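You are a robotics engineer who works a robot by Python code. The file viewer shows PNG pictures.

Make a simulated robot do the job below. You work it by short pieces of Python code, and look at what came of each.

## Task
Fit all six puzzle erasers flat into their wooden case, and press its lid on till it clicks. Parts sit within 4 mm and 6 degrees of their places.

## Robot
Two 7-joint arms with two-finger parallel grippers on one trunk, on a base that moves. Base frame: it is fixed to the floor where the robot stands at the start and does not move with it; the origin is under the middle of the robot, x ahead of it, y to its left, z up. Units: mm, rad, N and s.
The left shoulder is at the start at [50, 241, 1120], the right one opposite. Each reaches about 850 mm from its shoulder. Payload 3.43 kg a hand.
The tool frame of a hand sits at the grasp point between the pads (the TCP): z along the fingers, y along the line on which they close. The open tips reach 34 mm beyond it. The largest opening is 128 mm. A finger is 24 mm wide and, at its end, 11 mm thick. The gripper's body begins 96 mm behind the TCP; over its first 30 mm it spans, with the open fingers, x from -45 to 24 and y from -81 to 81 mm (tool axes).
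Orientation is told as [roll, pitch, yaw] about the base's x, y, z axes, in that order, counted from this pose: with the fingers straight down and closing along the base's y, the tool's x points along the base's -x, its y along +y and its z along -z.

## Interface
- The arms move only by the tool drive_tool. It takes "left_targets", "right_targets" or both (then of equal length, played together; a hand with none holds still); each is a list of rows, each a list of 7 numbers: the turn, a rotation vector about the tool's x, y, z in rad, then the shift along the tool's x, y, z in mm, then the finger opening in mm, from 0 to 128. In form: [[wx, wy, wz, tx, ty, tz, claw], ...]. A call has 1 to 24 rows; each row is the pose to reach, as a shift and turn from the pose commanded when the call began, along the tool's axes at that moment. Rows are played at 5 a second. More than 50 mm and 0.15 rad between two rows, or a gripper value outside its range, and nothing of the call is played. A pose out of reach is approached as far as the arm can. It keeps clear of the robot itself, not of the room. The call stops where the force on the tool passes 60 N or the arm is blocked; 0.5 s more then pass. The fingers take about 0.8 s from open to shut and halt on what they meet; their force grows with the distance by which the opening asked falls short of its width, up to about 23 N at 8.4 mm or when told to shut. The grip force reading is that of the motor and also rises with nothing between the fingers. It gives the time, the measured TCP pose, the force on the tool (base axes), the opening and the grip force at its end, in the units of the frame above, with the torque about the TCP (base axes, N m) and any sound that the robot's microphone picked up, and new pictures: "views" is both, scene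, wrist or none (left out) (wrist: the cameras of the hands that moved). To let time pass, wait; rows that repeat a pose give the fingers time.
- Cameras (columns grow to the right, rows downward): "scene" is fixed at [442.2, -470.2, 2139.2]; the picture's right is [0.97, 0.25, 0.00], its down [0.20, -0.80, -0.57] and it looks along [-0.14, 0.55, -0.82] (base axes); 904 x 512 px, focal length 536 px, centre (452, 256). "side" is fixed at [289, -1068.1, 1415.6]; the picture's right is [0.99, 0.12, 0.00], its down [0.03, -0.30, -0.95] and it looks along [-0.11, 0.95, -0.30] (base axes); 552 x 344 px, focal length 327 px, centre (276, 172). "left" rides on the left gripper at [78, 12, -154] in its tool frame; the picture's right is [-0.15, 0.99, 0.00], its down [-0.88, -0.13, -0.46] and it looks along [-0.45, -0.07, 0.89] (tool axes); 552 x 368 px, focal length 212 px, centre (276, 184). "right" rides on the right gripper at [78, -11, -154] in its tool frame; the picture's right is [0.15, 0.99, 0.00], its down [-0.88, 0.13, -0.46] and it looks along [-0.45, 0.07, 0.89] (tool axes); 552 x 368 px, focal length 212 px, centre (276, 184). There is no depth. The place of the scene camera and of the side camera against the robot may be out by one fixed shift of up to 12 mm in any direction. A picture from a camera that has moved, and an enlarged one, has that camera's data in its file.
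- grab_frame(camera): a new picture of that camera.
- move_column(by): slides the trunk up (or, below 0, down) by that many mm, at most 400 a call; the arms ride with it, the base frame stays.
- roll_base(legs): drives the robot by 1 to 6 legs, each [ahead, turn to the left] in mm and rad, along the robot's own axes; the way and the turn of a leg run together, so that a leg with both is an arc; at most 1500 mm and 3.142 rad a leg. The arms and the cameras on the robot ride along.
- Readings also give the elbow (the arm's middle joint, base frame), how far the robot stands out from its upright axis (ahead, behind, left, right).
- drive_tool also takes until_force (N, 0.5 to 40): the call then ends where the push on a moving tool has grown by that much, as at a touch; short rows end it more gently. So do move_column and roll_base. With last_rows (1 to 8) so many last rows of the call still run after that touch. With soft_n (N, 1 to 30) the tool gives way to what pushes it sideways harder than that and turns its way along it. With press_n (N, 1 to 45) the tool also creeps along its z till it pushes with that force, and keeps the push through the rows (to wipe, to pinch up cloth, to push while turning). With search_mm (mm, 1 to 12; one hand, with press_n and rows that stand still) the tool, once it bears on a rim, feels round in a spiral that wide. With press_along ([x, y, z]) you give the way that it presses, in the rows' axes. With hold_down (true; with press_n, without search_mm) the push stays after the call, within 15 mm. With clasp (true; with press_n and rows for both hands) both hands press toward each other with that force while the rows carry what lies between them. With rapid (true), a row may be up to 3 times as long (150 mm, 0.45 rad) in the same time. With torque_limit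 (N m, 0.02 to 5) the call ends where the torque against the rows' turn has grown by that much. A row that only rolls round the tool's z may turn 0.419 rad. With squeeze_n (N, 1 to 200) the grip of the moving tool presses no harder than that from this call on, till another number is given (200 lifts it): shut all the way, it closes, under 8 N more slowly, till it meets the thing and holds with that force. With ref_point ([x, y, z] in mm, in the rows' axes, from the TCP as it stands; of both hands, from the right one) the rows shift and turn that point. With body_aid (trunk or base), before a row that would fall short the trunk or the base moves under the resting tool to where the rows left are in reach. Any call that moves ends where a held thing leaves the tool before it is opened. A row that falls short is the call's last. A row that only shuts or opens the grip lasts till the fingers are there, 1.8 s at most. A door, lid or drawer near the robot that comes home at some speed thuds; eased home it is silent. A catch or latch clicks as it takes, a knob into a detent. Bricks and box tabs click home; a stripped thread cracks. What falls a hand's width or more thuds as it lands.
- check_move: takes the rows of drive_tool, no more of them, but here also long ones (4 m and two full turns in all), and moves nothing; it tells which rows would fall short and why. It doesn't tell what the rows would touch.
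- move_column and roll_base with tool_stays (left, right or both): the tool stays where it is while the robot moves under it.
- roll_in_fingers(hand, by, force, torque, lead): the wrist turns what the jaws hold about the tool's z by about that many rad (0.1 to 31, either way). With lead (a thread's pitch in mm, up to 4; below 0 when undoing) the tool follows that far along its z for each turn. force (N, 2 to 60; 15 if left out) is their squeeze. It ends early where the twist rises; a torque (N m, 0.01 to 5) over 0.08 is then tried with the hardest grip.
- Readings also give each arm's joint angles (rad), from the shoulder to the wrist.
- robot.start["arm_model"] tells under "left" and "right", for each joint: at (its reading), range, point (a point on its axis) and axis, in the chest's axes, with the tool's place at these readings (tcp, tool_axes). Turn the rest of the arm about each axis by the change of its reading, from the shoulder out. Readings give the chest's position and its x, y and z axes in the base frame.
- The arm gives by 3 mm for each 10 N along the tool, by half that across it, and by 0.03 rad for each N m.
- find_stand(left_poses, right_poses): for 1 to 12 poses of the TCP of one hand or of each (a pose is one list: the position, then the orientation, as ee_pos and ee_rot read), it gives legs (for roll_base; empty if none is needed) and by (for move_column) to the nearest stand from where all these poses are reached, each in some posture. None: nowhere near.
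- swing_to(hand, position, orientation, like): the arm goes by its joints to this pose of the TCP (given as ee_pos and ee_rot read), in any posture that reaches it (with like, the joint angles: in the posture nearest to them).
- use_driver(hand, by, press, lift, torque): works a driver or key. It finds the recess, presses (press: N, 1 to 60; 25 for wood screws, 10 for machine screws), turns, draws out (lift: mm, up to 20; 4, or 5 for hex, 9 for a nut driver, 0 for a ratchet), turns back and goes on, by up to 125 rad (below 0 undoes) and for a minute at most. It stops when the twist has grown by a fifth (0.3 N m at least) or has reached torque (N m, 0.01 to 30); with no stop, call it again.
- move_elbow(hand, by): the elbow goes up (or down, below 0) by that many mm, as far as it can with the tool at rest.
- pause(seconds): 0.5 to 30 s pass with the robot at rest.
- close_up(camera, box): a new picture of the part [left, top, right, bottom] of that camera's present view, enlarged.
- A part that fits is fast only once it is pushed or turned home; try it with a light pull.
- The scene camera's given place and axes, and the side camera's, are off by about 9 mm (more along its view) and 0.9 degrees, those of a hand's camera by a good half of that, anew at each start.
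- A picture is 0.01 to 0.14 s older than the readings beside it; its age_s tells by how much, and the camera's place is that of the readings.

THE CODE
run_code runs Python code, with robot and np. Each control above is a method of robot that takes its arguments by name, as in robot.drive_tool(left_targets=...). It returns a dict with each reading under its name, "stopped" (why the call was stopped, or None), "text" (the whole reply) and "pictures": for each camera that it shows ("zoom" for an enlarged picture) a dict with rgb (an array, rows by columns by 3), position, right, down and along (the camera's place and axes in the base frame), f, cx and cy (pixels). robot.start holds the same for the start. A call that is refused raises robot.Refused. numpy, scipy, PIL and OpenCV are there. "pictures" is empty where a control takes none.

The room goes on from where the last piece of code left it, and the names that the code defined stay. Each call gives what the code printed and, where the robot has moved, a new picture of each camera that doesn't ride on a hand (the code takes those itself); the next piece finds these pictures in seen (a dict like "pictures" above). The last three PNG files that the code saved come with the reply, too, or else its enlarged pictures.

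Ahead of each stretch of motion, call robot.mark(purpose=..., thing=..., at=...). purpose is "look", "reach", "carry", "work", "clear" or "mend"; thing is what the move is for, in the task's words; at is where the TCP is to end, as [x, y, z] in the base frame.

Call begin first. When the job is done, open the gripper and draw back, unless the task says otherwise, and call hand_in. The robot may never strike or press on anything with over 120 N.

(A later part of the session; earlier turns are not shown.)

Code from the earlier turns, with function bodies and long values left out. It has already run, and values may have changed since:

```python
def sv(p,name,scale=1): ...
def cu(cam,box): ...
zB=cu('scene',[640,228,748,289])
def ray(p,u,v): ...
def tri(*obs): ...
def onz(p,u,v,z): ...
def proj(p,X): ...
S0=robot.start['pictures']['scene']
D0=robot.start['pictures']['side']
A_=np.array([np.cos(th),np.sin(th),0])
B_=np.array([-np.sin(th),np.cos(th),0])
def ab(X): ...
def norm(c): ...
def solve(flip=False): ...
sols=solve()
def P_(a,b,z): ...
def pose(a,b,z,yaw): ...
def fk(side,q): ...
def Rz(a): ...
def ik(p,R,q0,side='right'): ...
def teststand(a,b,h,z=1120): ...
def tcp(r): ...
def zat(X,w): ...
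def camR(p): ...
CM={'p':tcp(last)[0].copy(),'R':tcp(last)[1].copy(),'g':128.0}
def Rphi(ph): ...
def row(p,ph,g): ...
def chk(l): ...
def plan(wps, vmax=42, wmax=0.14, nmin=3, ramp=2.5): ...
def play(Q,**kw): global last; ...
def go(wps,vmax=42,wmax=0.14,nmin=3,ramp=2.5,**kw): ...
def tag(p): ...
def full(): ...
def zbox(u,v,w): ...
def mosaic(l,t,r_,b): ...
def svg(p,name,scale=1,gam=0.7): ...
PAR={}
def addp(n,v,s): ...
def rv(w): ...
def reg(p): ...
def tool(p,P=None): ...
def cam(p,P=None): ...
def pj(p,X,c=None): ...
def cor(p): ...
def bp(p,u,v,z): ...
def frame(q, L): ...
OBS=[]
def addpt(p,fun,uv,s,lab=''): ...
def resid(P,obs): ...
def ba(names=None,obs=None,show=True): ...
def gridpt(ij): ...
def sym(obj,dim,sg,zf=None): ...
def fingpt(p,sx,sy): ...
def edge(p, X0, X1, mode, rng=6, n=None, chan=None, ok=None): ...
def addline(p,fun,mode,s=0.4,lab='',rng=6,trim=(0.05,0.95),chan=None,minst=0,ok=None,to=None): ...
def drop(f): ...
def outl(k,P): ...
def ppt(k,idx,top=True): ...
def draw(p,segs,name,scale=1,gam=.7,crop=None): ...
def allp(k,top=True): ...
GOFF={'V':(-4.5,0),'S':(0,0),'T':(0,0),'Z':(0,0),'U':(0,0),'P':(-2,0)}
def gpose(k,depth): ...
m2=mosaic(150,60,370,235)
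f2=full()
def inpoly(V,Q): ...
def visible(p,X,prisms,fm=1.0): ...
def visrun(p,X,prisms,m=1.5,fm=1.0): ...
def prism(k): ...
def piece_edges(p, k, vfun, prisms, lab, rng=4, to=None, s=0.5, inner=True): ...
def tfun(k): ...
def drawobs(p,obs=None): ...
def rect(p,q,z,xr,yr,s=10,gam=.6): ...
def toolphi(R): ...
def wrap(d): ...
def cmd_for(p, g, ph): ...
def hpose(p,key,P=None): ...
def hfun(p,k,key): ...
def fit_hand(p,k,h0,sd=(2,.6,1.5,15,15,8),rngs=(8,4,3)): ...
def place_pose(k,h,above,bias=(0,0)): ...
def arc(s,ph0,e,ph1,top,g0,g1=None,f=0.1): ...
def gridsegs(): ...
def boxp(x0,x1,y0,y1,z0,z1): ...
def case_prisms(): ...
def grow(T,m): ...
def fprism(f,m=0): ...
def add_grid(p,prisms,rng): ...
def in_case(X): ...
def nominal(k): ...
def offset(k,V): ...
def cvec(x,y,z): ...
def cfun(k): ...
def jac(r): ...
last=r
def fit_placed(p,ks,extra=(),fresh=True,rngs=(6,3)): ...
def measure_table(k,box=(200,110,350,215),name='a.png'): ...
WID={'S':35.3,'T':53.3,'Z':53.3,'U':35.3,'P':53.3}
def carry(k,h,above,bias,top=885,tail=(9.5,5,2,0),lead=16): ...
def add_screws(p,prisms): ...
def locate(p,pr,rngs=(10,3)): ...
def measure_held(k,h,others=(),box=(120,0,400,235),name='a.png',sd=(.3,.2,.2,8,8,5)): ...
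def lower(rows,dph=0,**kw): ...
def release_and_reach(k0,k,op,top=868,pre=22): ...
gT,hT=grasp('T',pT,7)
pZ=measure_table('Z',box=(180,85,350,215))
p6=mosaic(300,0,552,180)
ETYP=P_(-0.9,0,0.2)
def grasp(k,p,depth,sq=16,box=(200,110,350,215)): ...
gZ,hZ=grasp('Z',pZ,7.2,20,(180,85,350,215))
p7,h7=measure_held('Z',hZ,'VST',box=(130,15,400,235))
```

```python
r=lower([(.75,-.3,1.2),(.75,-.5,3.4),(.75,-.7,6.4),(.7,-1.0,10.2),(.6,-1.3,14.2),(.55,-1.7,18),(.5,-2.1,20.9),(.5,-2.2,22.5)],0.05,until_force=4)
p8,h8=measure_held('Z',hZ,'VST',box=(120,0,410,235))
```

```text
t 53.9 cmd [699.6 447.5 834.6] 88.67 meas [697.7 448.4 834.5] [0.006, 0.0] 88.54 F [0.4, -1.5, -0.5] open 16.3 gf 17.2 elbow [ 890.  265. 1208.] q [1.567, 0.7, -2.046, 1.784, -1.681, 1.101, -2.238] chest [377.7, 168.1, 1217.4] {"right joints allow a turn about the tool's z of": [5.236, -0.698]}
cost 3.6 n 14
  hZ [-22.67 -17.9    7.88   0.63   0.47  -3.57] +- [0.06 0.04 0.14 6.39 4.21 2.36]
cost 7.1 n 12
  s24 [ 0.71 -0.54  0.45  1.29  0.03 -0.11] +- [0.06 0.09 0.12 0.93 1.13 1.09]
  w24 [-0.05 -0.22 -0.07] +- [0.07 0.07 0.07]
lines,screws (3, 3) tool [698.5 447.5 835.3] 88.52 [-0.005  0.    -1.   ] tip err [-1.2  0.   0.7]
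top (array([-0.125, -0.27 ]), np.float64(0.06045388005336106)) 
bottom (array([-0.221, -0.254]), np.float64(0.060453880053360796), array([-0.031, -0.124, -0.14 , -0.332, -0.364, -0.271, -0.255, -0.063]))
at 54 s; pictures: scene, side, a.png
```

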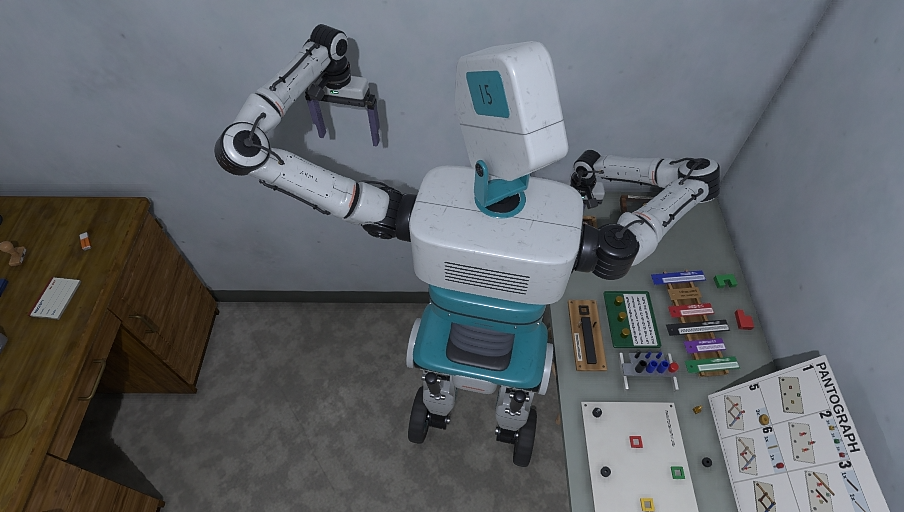

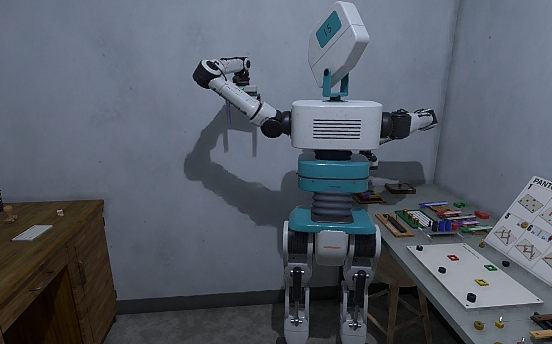

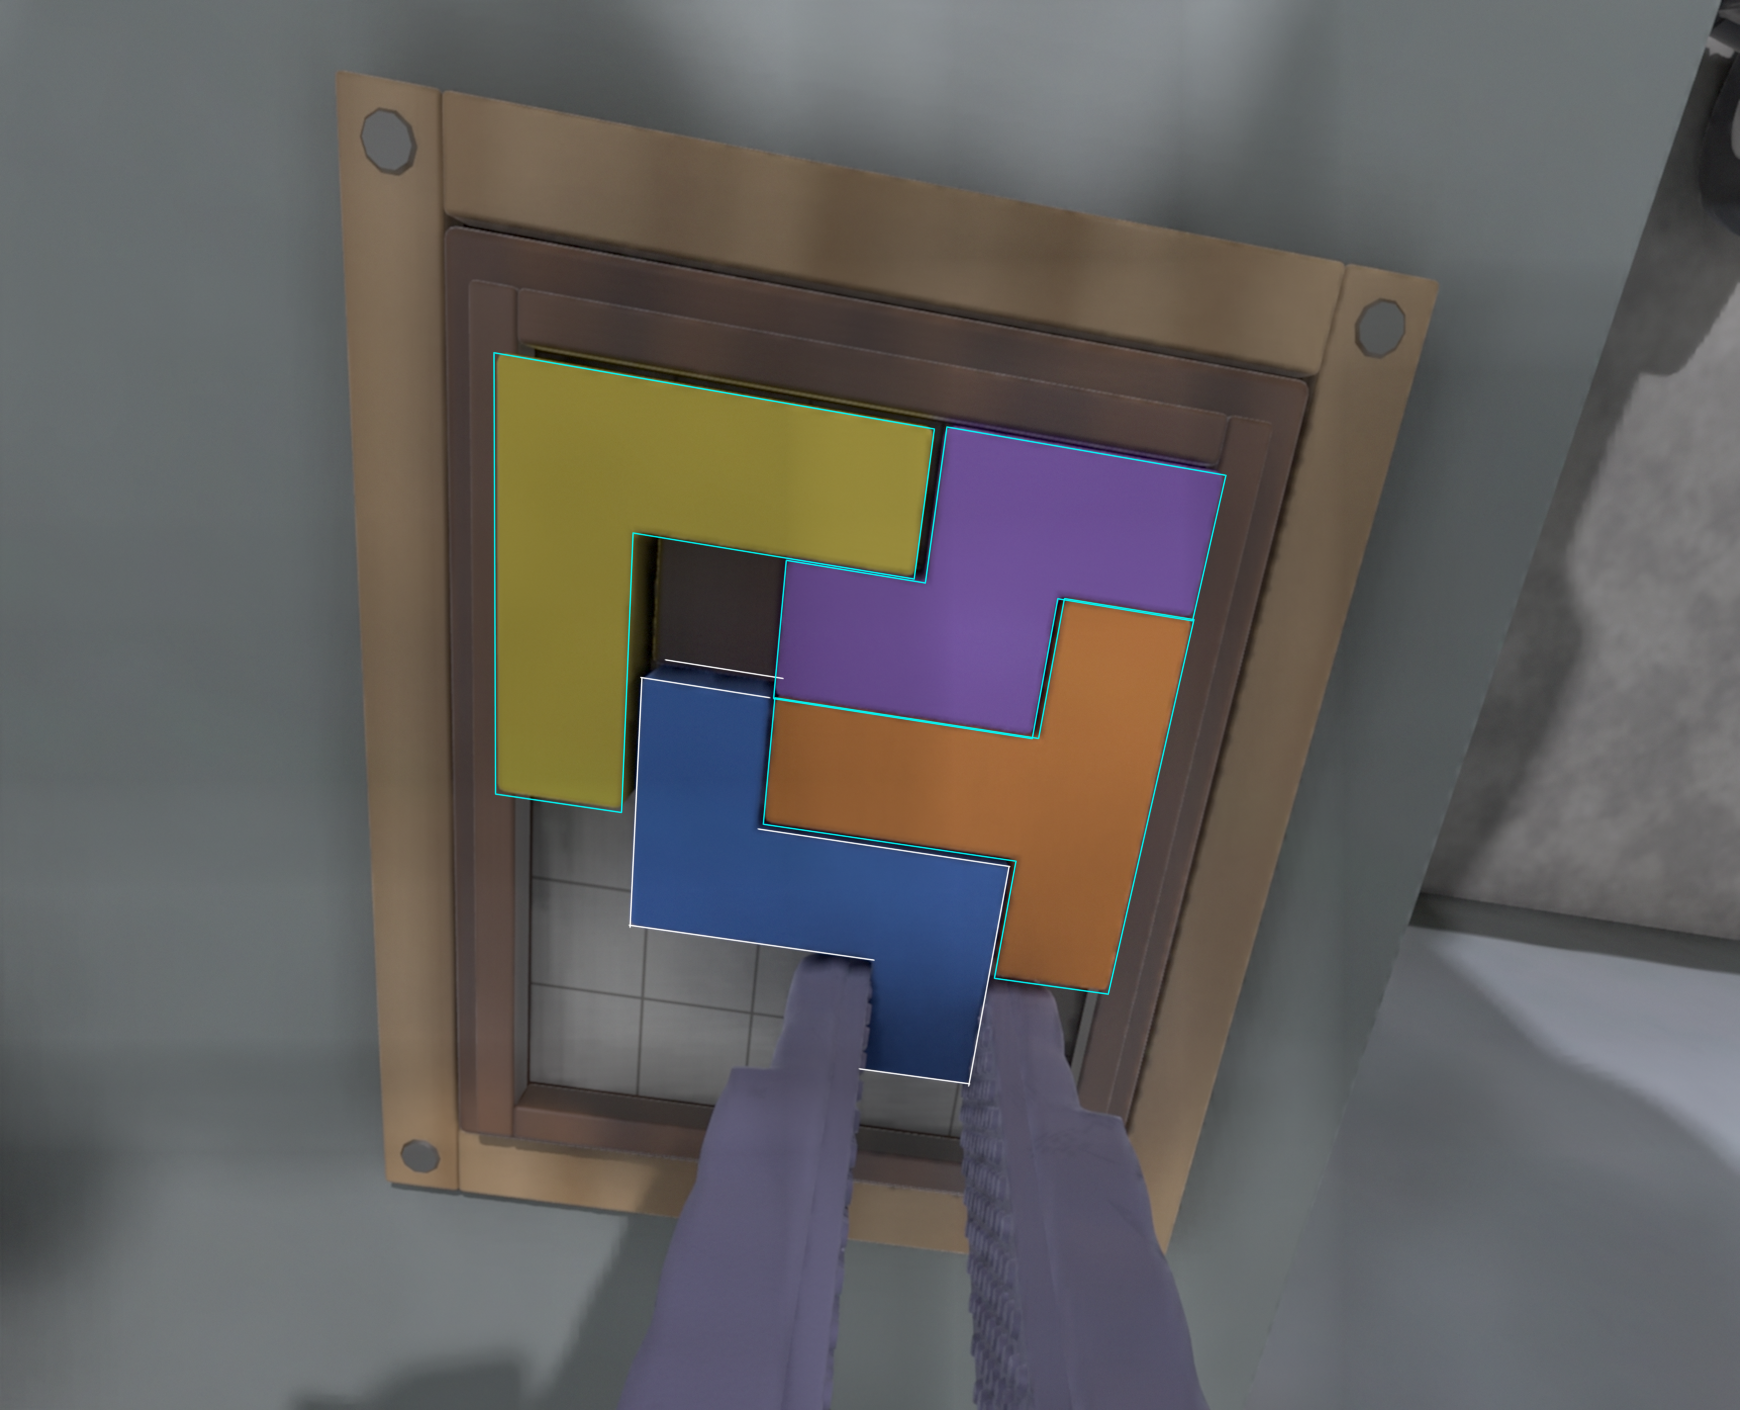

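```python
def hline(p,u,v):
    o,d=ray(cor(p),u,v);return ab(o)[:2],np.array([d@A_,d@B_])
for (pa,ua),(pb,ub) in [((S0,(835,0)),(f2,(550,302.5))),((D0,(461,0)),(f2,(550,302.5)))]:
    o1,d1=hline(pa,*ua);o2,d2=hline(pb,*ub);t_=np.linalg.solve(np.c_[d1,-d2],o2-o1);print('corner',o1+d1*t_[0])
print('strip',ab(tri((cor(zB),521,355),(cor(m2),227,386))[0]),ab(tri((cor(zB),554,439),(cor(m2),10,402))[0]))
addp('cZ',[-.15,-.3,0.05,0],[.7,.7,1,.05])
GOFF['U']=(2.0,0)
release_and_reach('Z','U',25,top=872)
pU=measure_table('U',box=(200,110,350,215))
f3=full();svg(f3,'b.png',2)
```

```text
corner [1024.928  358.138]
corner [1563.277 1101.413]
strip [1063.8  278.3  796.7] [1066.2  244.2  796.1]
t 54.6 cmd [699.6 447.5 834.6] 88.67 meas [697.6 448.4 834.4] [0.004, 0.001] 88.54 F [0.2, 0.7, 0.2] open 25.3 gf 0.1 elbow [ 891.  263. 1206.] q [1.566, 0.7, -2.046, 1.784, -1.681, 1.103, -2.238] chest [377.6, 168.1, 1217.4] {'left_mean force': [-0.19, -0.28, 0.01], 'right_mean force': [-0.11, 0.06, 0.49], "right joints allow a turn about the tool's z of": [5.236, -0.698]}
15 every row is in reach
[[0.0, 0.0, 7.9], [8.5, -4.2, 28.4], [42.8, -21.3, 34.6]]
t 58.2 cmd [1109.6  244.1  845.9] 3.47 meas [1108.8  245.4  847.2] [0.002, 0.0] 3.63 F [-0.4, -0.6, -0.2] open 54.2 gf 0.1 elbow [ 962.   18. 1213.] q [1.539, 1.548, -2.009, 1.306, -1.438, 1.117, -2.14] chest [377.7, 169.0, 1220.2] {"right joints allow a turn about the tool's z of": [5.061, -0.873]}
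cost 79.9 n 100
  s26 [-0.43 -0.34  0.34 -0.14  0.71 -0.34] +- [0.13 0.09 0.27 1.18 1.15 1.07]
  U [1107.58  243.93    3.49] +- [0.03 0.03 0.07]
10 edges; tool [1108.8  244.4  847.5] 3.6541210722293385
at 58 s; pictures: scene, side, a.png, b.png
```

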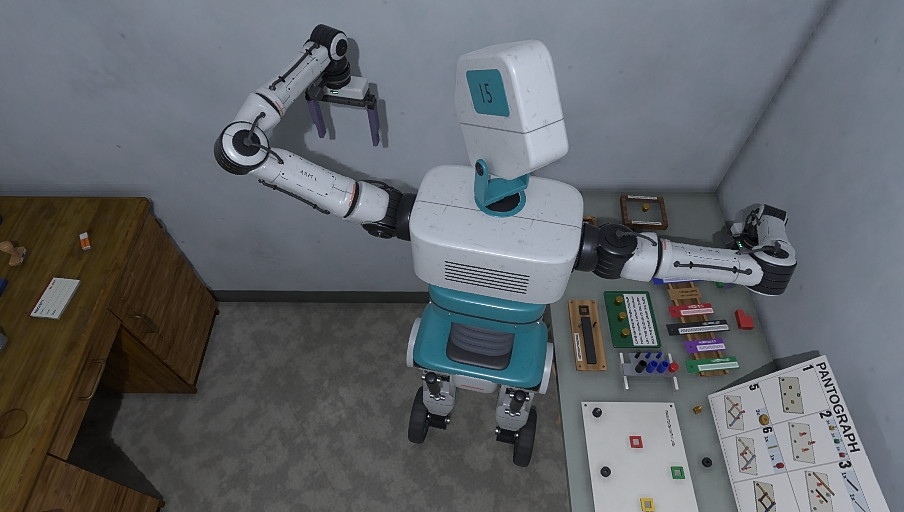

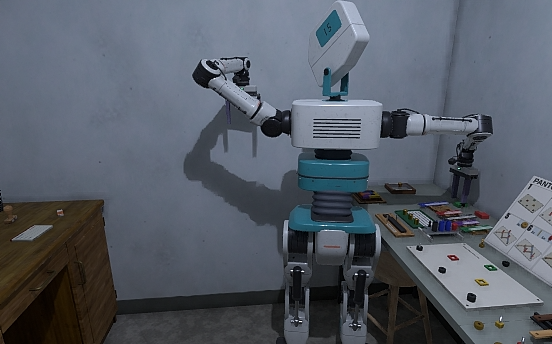

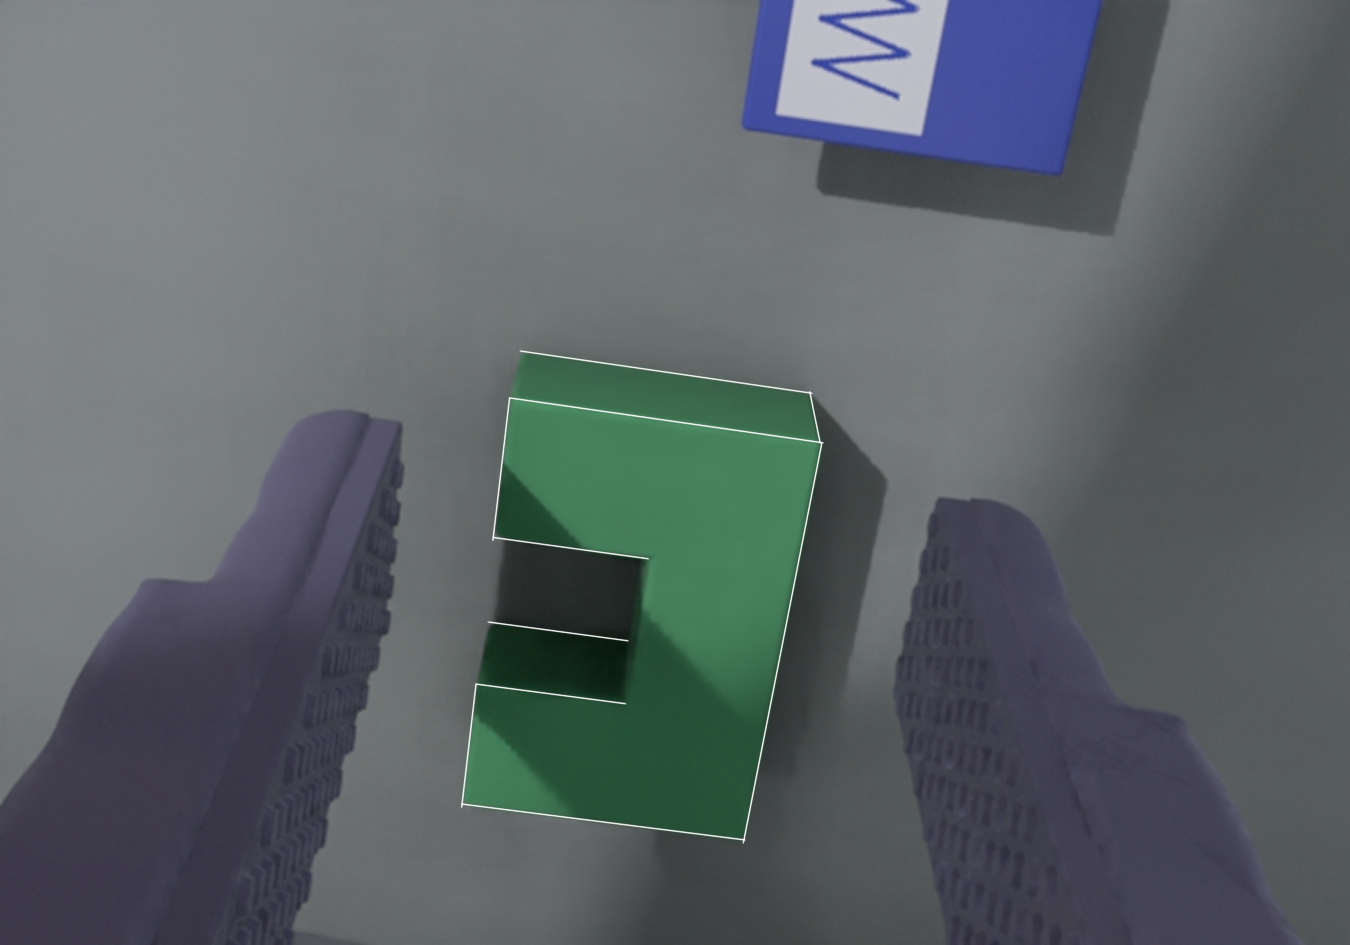

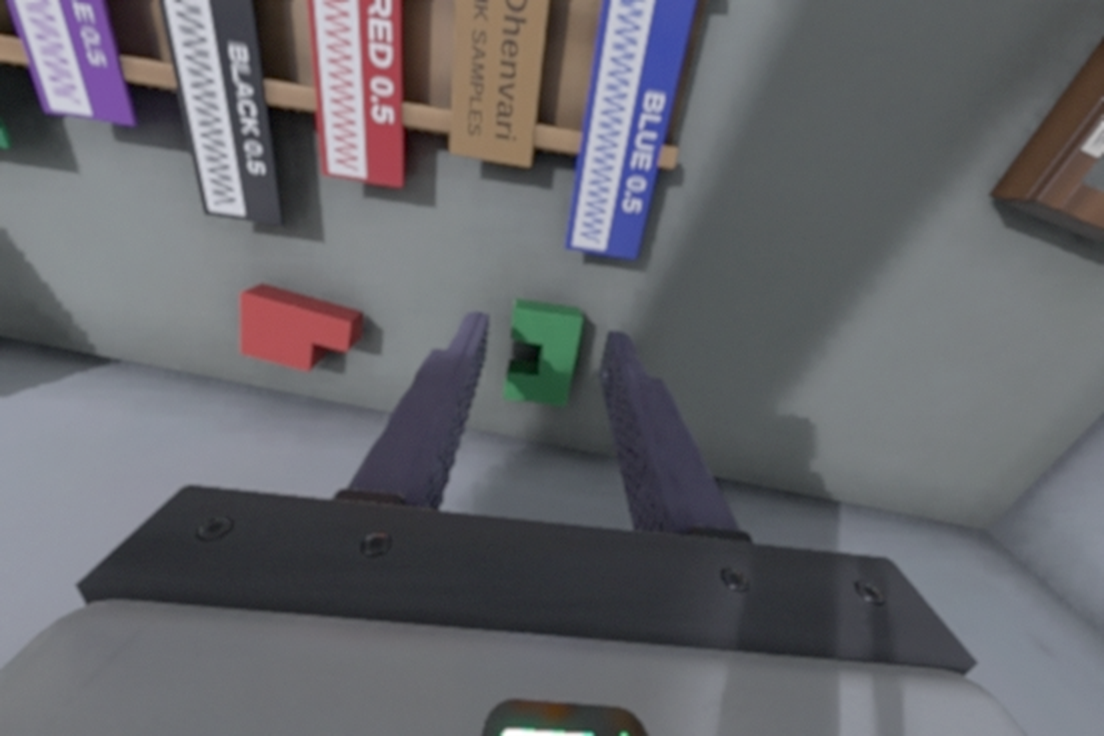

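```python
pP0=mosaic(105,130,200,195)
gU,hU=grasp('U',pU,5.4,18,(205,125,345,220))
assert abs(hU[2]-5.8)<1.2 and abs(hU[0]+2)<2 and 33<last['right_opening']<36
play(carry('U',hU,20.8,(0.7,1.6),top=884))
p9,h9=measure_held('U',hU,'VSTZ',box=(120,95,370,250))
fit_placed(p9,'VSTZ',[fprism(hfun(p9,'U','hU'),1)])
```

```text
t 59.8 cmd [1110.4  243.9  824.8] 3.4 meas [1109.   244.3  825.4] [-0.001, 0.002] 3.29 F [-0.2, -0.2, -0.5] open 34.4 gf 17.8 elbow [ 960.   28. 1207.] q [1.482, 1.51, -2.037, 1.265, -1.391, 1.044, -2.15] chest [377.7, 169.0, 1220.2] {"right joints allow a turn about the tool's z of": [5.061, -0.698]}
cost 6.0 n 14
  hU [-1.6  -0.09  6.24 -0.64 -2.18  3.29] +- [0.16 0.15 0.33 3.84 2.69 3.93]
19 every row is in reach
t 63.9 cmd [683.  454.4 857.9] -1.94 meas [682.8 454.6 857.1] [0.0, 0.005] -2.04 F [-0.3, -0.1, -1.5] open 34.4 gf 17.4 elbow [ 890.  260. 1194.] q [1.496, 0.702, -1.883, 1.794, -1.71, 1.23, -0.642] chest [377.7, 169.1, 1219.9] {"right joints allow a turn about the tool's z of": [3.665, -2.269]}
cost 6.9 n 14
  hU [-1.67 -0.12  6.26 -2.03 -2.93  3.21] +- [0.09 0.11 0.17 6.27 2.91 3.12]
cost 0.9 n 6
  s28 [-0.22  0.14  0.47 -0.15 -0.26  0.09] +- [0.29 0.29 0.17 1.17 0.94 1.13]
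  w28 [ 0.03 -0.03 -0.05] +- [0.28 0.28 0.07]
lines,screws (0, 3) tool [682.9 454.5 858.1] -2.03 [-0.003 -0.002 -1.   ] tip err [-0.3  0.1  0.3]
top (array([0.374, 1.659]), np.float64(-0.10167591578989678)) 
bottom (array([0.37 , 1.606]), np.float64(-0.10167591578989356), array([21.053, 21.04 , 21.143, 21.148, 21.095, 21.1  , 21.153, 21.157]))
cost 7.9 n 6
  cV [ 0.82  0.99 -0.24  0.  ] +- [0.16 0.11 0.23 0.05]
cost 9.0 n 14
  cS [0.08 0.39 0.09 0.01] +- [0.06 0.04 0.13 0.05]
cost 0.5 n 6
  cT [-0.11 -0.24  0.34  0.  ] +- [0.09 0.1  0.28 0.05]
cost 0.1 n 2
  cZ [-0.35 -0.3   0.13 -0.  ] +- [0.25 0.7  0.73 0.05]
at 64 s; pictures: scene, side, b.png, a.png
```

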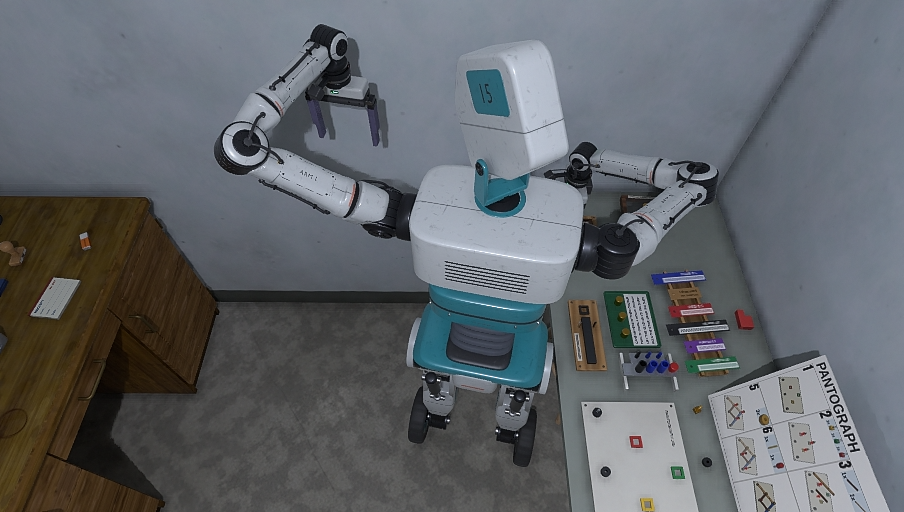

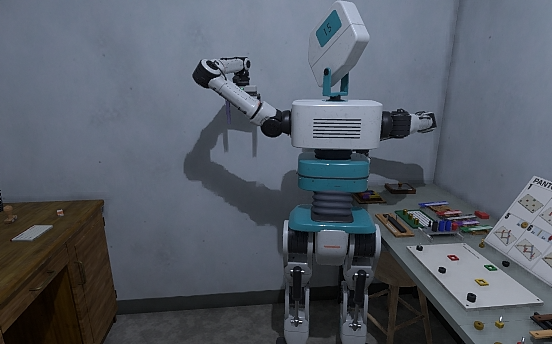

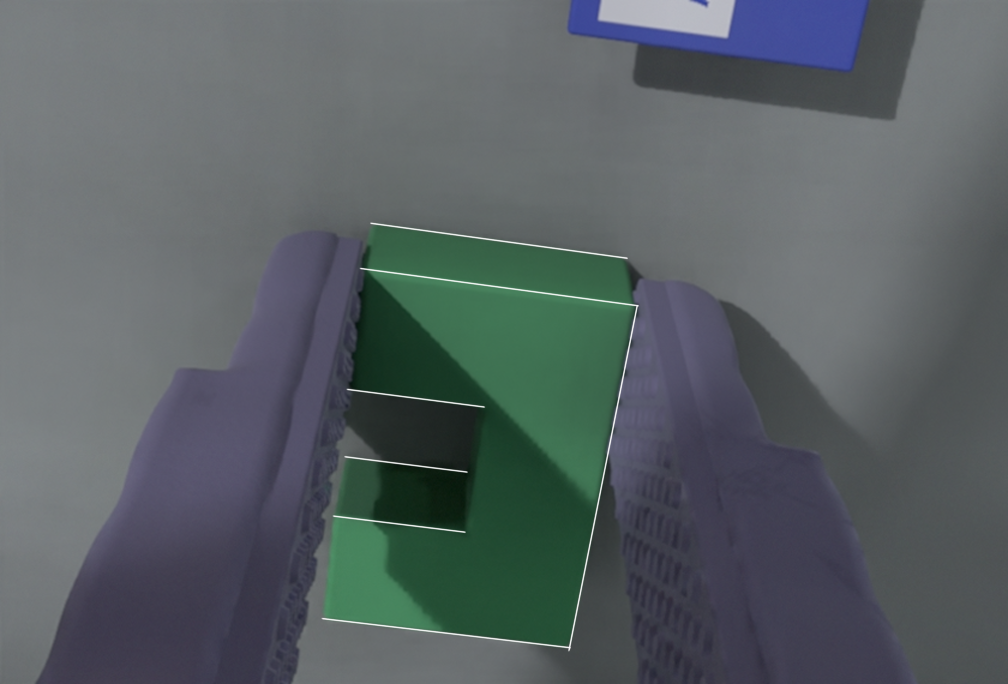

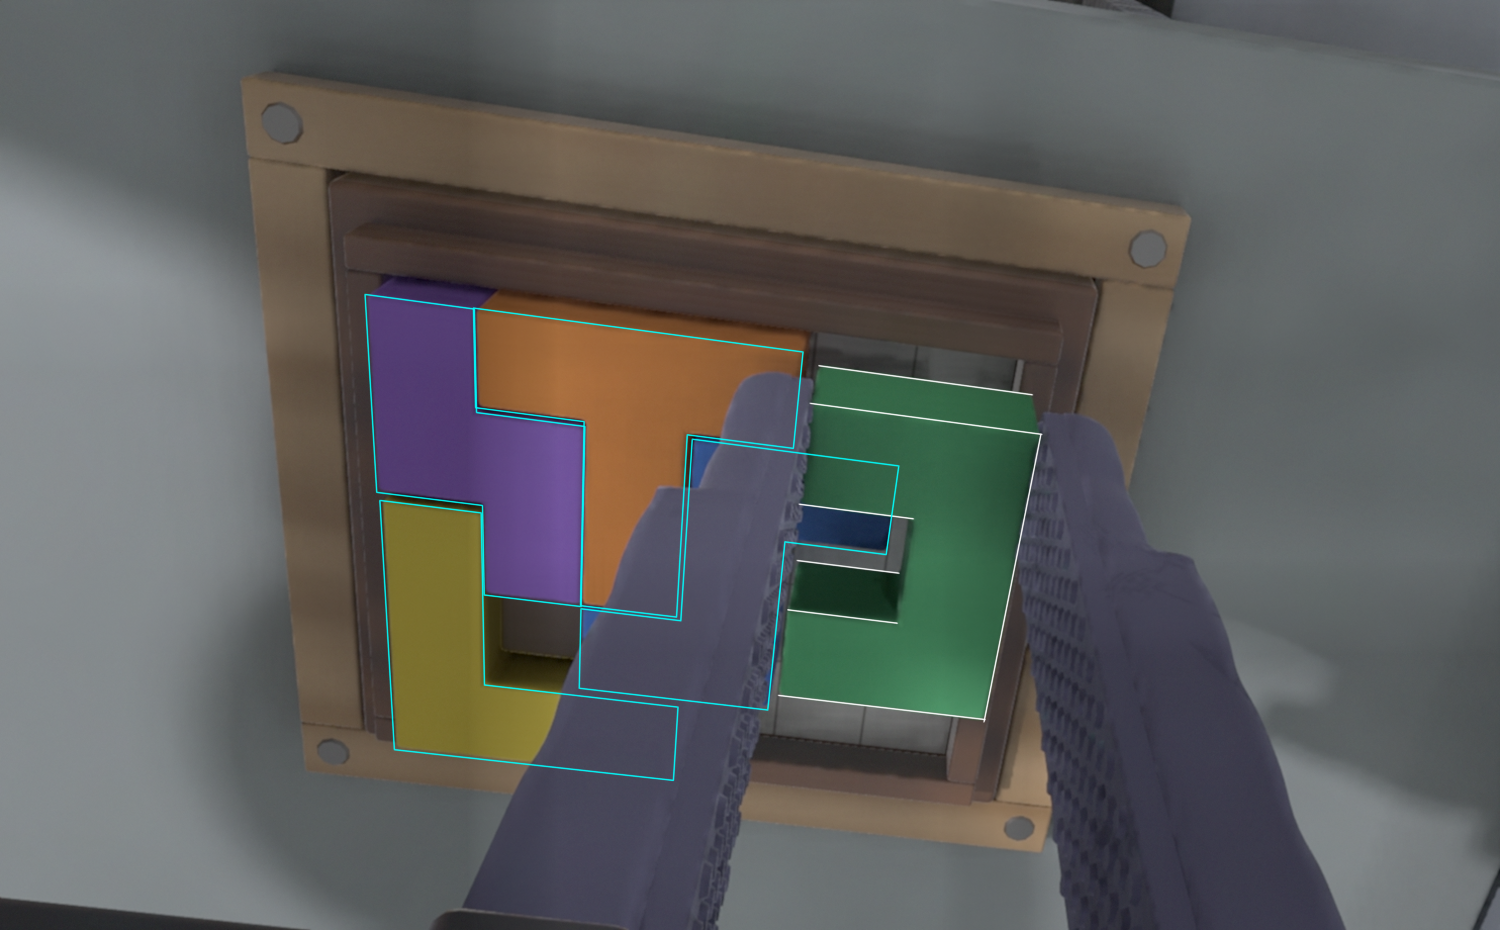

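```python
r=lower([(-.6,-.4,.7),(-.6,-.8,2.0),(-.6,-1.2,4.0),(-.6,-1.7,6.6),(-.55,-2.1,9.2),(-.55,-2.15,11.4),(-.55,-2.15,13.1),(-.55,-2.15,14.3)],0.1,until_force=4)
p10,h10=measure_held('U',hU,'VSTZ',box=(110,95,375,260))
```

```text
t 65.8 cmd [682.4 452.3 843.6] -1.84 meas [680.5 452.9 843.7] [-0.001, 0.005] -2.04 F [-0.2, 0.0, -0.6] open 34.4 gf 17.7 elbow [ 891.  266. 1189.] q [1.47, 0.696, -1.894, 1.787, -1.735, 1.21, -0.635] chest [377.7, 169.1, 1219.9] {"right joints allow a turn about the tool's z of": [3.665, -2.269]}
cost 4.6 n 14
  hU [-1.68 -0.08  6.24 -1.17 -3.4   3.51] +- [0.09 0.11 0.17 6.25 2.88 3.1 ]
cost 4.7 n 8
  s29 [ 0.52 -0.74  0.85 -0.33 -0.6  -0.24] +- [0.28 0.13 0.15 1.17 0.91 1.11]
  w29 [-0.07 -0.27 -0.03] +- [0.28 0.08 0.07]
lines,screws (1, 3) tool [681.8 451.5 844.6] -1.99 [-0.003 -0.002 -1.   ] tip err [-0.7 -0.7  1.1]
top (array([-0.595, -1.314]), np.float64(-0.03747433445213368)) 
bottom (array([-0.598, -1.356]), np.float64(-0.037474334452137076), array([7.543, 7.532, 7.615, 7.619, 7.576, 7.58 , 7.623, 7.626]))
at 66 s; pictures: scene, side, a.png
```

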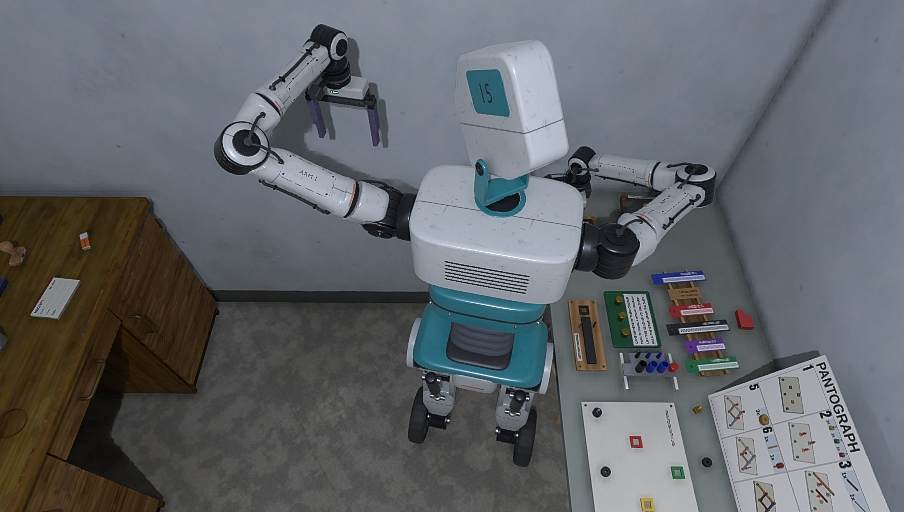

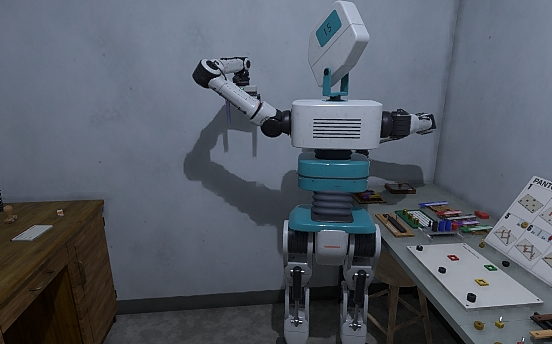

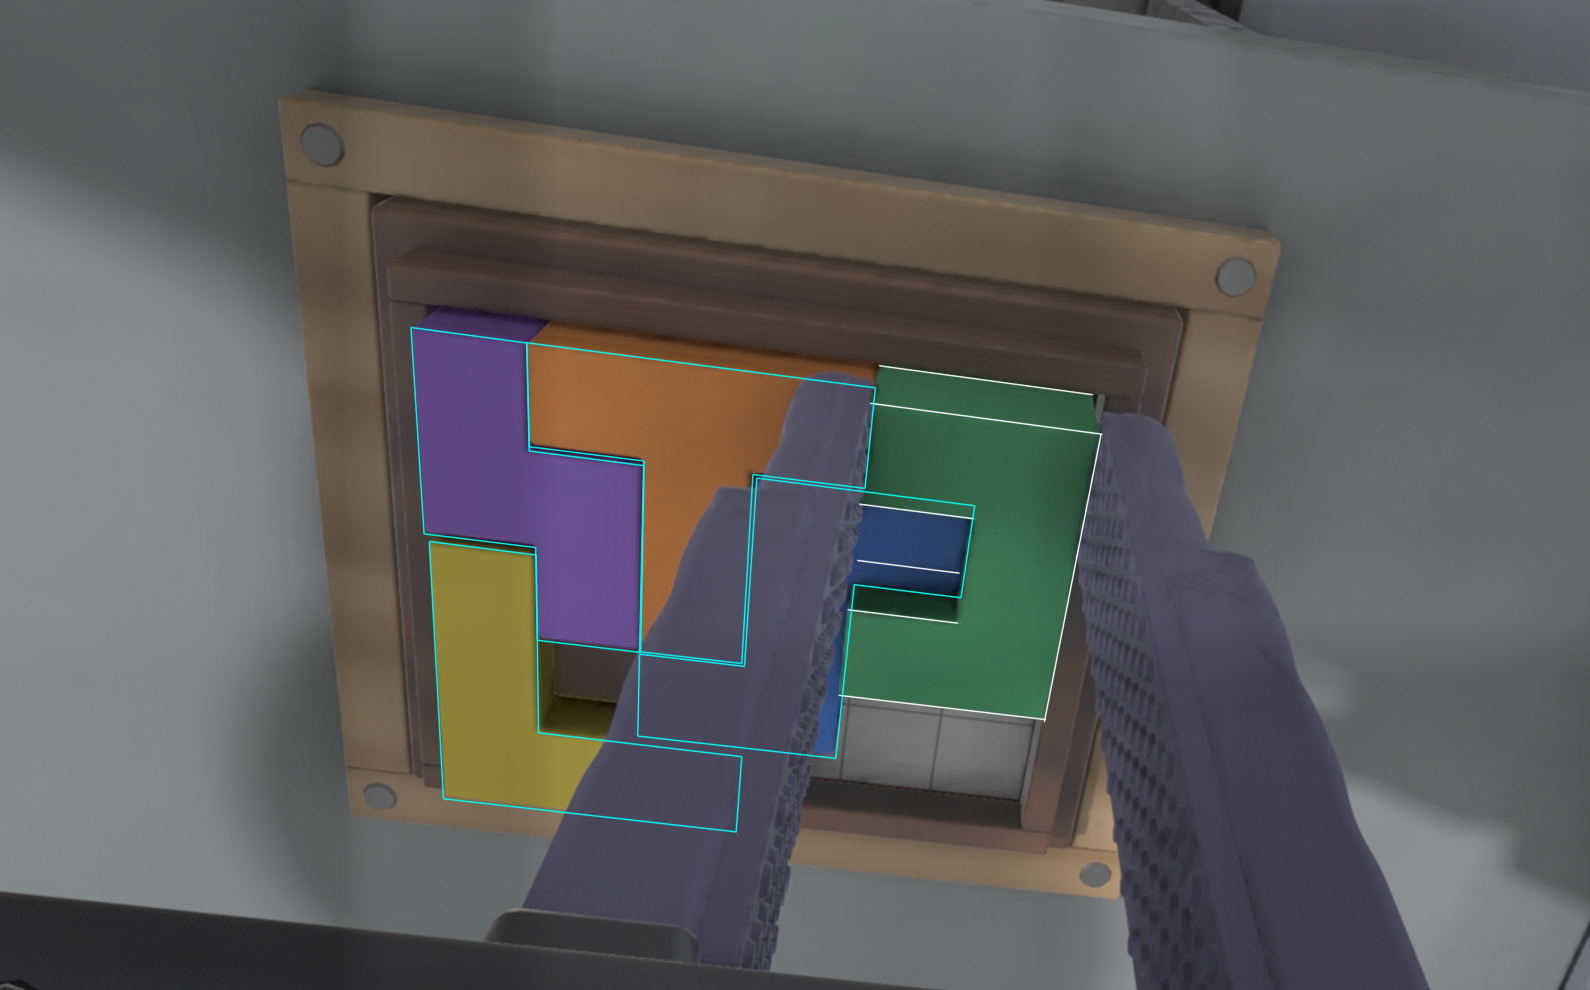

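```python
robot.mark(purpose='clear',thing='green puzzle eraser',at=CM['p'].tolist())
play(np.array([np.r_[CM['p']-[0,0,0.8],CM['phi'],44]]))
p11=mosaic(110,95,375,260)
addp('cU',[-.4,-.6,0,0],[.7,.9,1,2])
locate(p11,[fprism(cfun(o),1.0) for o in 'VSTZU']);fit_placed(p11,'VSTZU')
draw(p11,[(cfun(o)(PAR)[0],(0,255,255)) for o in 'VSTZU'],'a.png');svg(p11,'b.png')
```

```text
t 66.6 cmd [682.4 452.3 842.8] -1.84 meas [680.3 452.7 843.6] [-0.001, 0.004] -1.93 F [0.3, -1.1, 1.9] open 44.4 gf 0.4 elbow [ 889.  263. 1190.] q [1.47, 0.695, -1.894, 1.785, -1.735, 1.211, -0.635] chest [377.6, 168.9, 1219.9] {"right joints allow a turn about the tool's z of": [3.665, -2.269]}
cost 7.6 n 10
  s30 [ 0.72 -1.05  0.63  0.69 -0.91 -0.49] +- [0.12 0.11 0.13 1.06 1.05 1.08]
  w30 [ 0.05 -0.28 -0.01] +- [0.09 0.08 0.07]
lines,screws (2, 3) tool [681.8 451.1 844.4] -1.94 [-0.002 -0.002 -1.   ] tip err [-0.7 -1.2  1.6]
cost 0.5 n 4
  cV [0.6  0.61 0.58 0.  ] +- [0.19 0.23 0.42 0.05]
cost 34.7 n 12
  cS [-0.09 -0.29  1.67  0.01] +- [0.09 0.13 0.41 0.05]
cost 0.9 n 4
  cT [-0.13  0.    0.83  0.  ] +- [0.14 0.7  0.39 0.05]
cost 1.5 n 8
  cZ [-0.29 -0.95  0.12 -0.  ] +- [0.09 0.12 0.32 0.05]
cost 53.0 n 12
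  cU [-1.44 -1.42  0.34  1.47] +- [0.2  0.05 0.14 0.39]
at 67 s; pictures: scene, side, a.png, b.png
```

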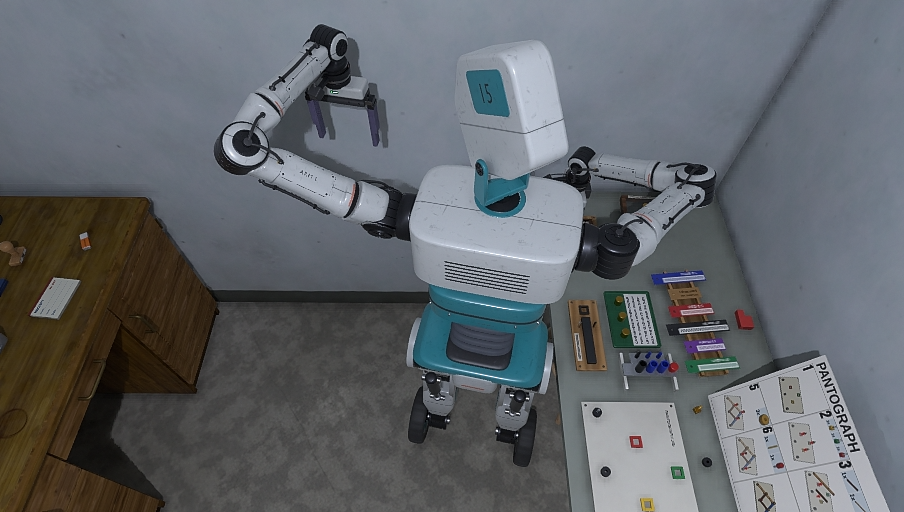

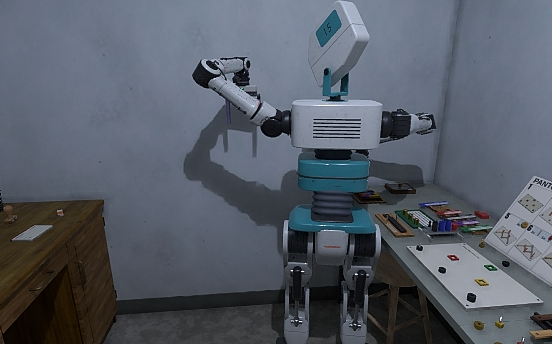

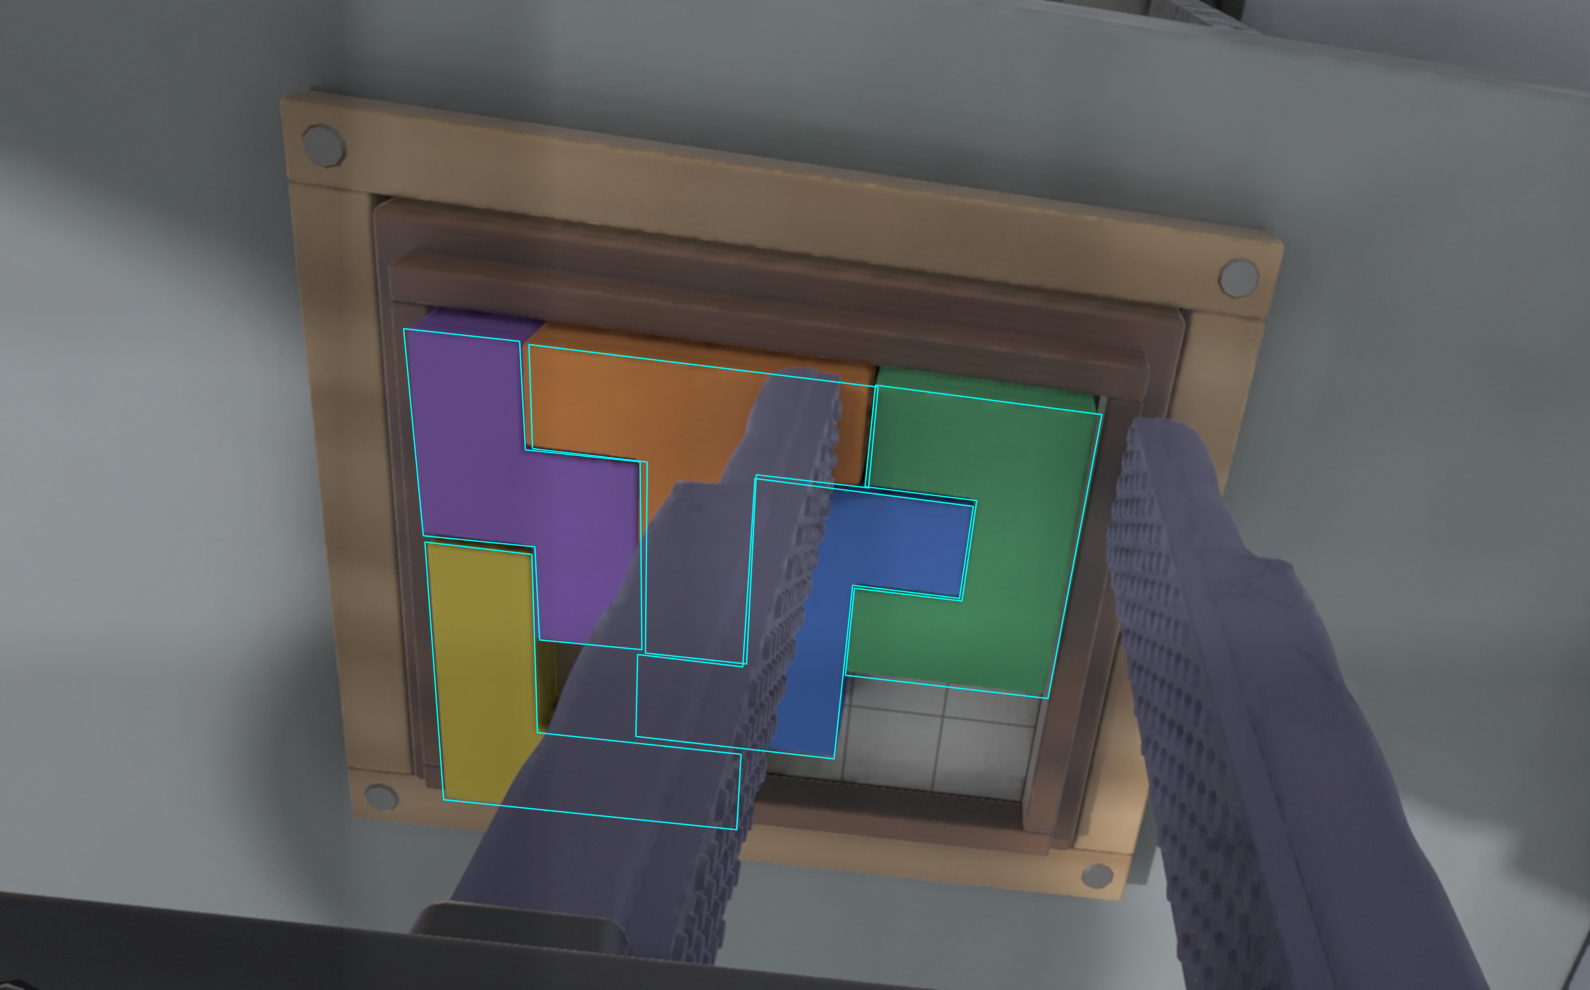

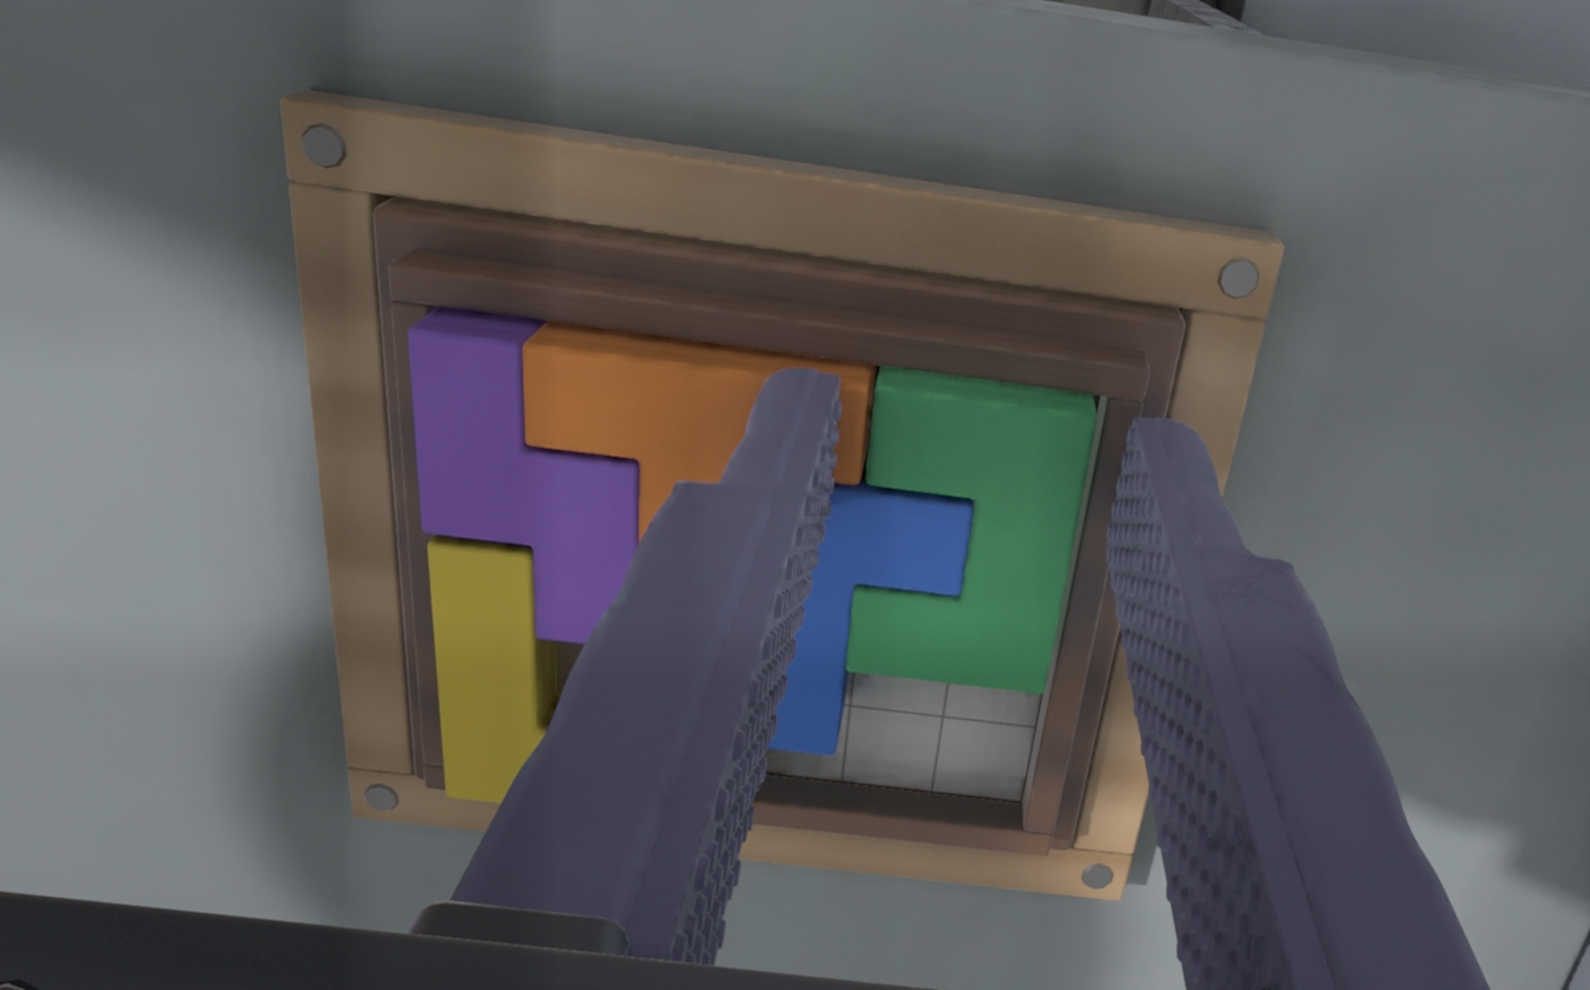

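```python
def fit_placed(p,ks,extra=(),fresh=True,rngs=(8,4),show=True):
    img=np.asarray(p['rgb'],np.float32);H,W=img.shape[:2]
    for k in ks:
        pr=lambda:[fprism(cfun(o),-0.6) for o in ks if o!=k]+[fprism(cfun(k))]+case_prisms()+list(extra)
        cols=[]
        for i,j in sols[0][k][1]:
            for dx,dy in [(0,0),(-5,-5),(5,5),(-5,5),(5,-5)]:
                X=frame(PAR['case'],[(i-2)*18+dx,(j-2.5)*18+dy,18])[0];u,v=pj(p,X)[0].astype(int)
                if 0<=u<W and 0<=v<H and visible(p,X,pr()): cols.append(img[v,u])
        if not cols: continue
        c=np.median(cols,0);cn=c/np.linalg.norm(c);al=img@cn;d=np.linalg.norm(img-al[...,None]*cn,axis=2)
        gsin=np.sqrt(1-(cn.sum()/np.sqrt(3))**2)
        sc=np.clip(al-d*np.sqrt(1-gsin**2)/gsin,0,None);q=dict(p);q['rgb']=np.repeat(sc[...,None],3,2)
        for r_ in rngs:
            drop(lambda o:o[5]=='c'+k and (fresh or o[0].get('stop')==p['stop']))
            n=piece_edges(q,k,cfun(k),pr(),'c'+k,r_,inner=False)
            if n: ba(['c'+k],[o for o in OBS if o[5]=='c'+k],show=(show and r_==rngs[-1]))
for k,v in dict(V=(.7,.6,0.2),S=(0,-.1,0),T=(-.2,-.9,0),Z=(-.3,-.9,0),U=(-.7,-1.4,0)).items(): addp('c'+k,[*v,0],[.7,.7,.8,.05])
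fit_placed(p11,'VSTZU')
draw(p11,[(cfun(o)(PAR)[0],(0,255,255)) for o in 'VSTZU'],'a.png',2,crop=(330,220,1230,880))
```

```text
cost 0.3 n 2
  cV [ 0.7   0.61  0.57 -0.  ] +- [0.7  0.22 0.4  0.05]
cost 2.2 n 6
  cS [ 0.22 -0.67  0.51  0.01] +- [0.07 0.08 0.29 0.05]
cost 1.2 n 6
  cT [ 0.02 -1.43  0.48  0.  ] +- [0.19 0.17 0.49 0.05]
cost 0.5 n 6
  cZ [-0.32 -0.92 -0.18 -0.  ] +- [0.09 0.12 0.33 0.05]
cost 12.4 n 10
  cU [-0.68 -1.58  0.3  -0.02] +- [0.06 0.05 0.12 0.05]
at 67 s; pictures: a.png
```

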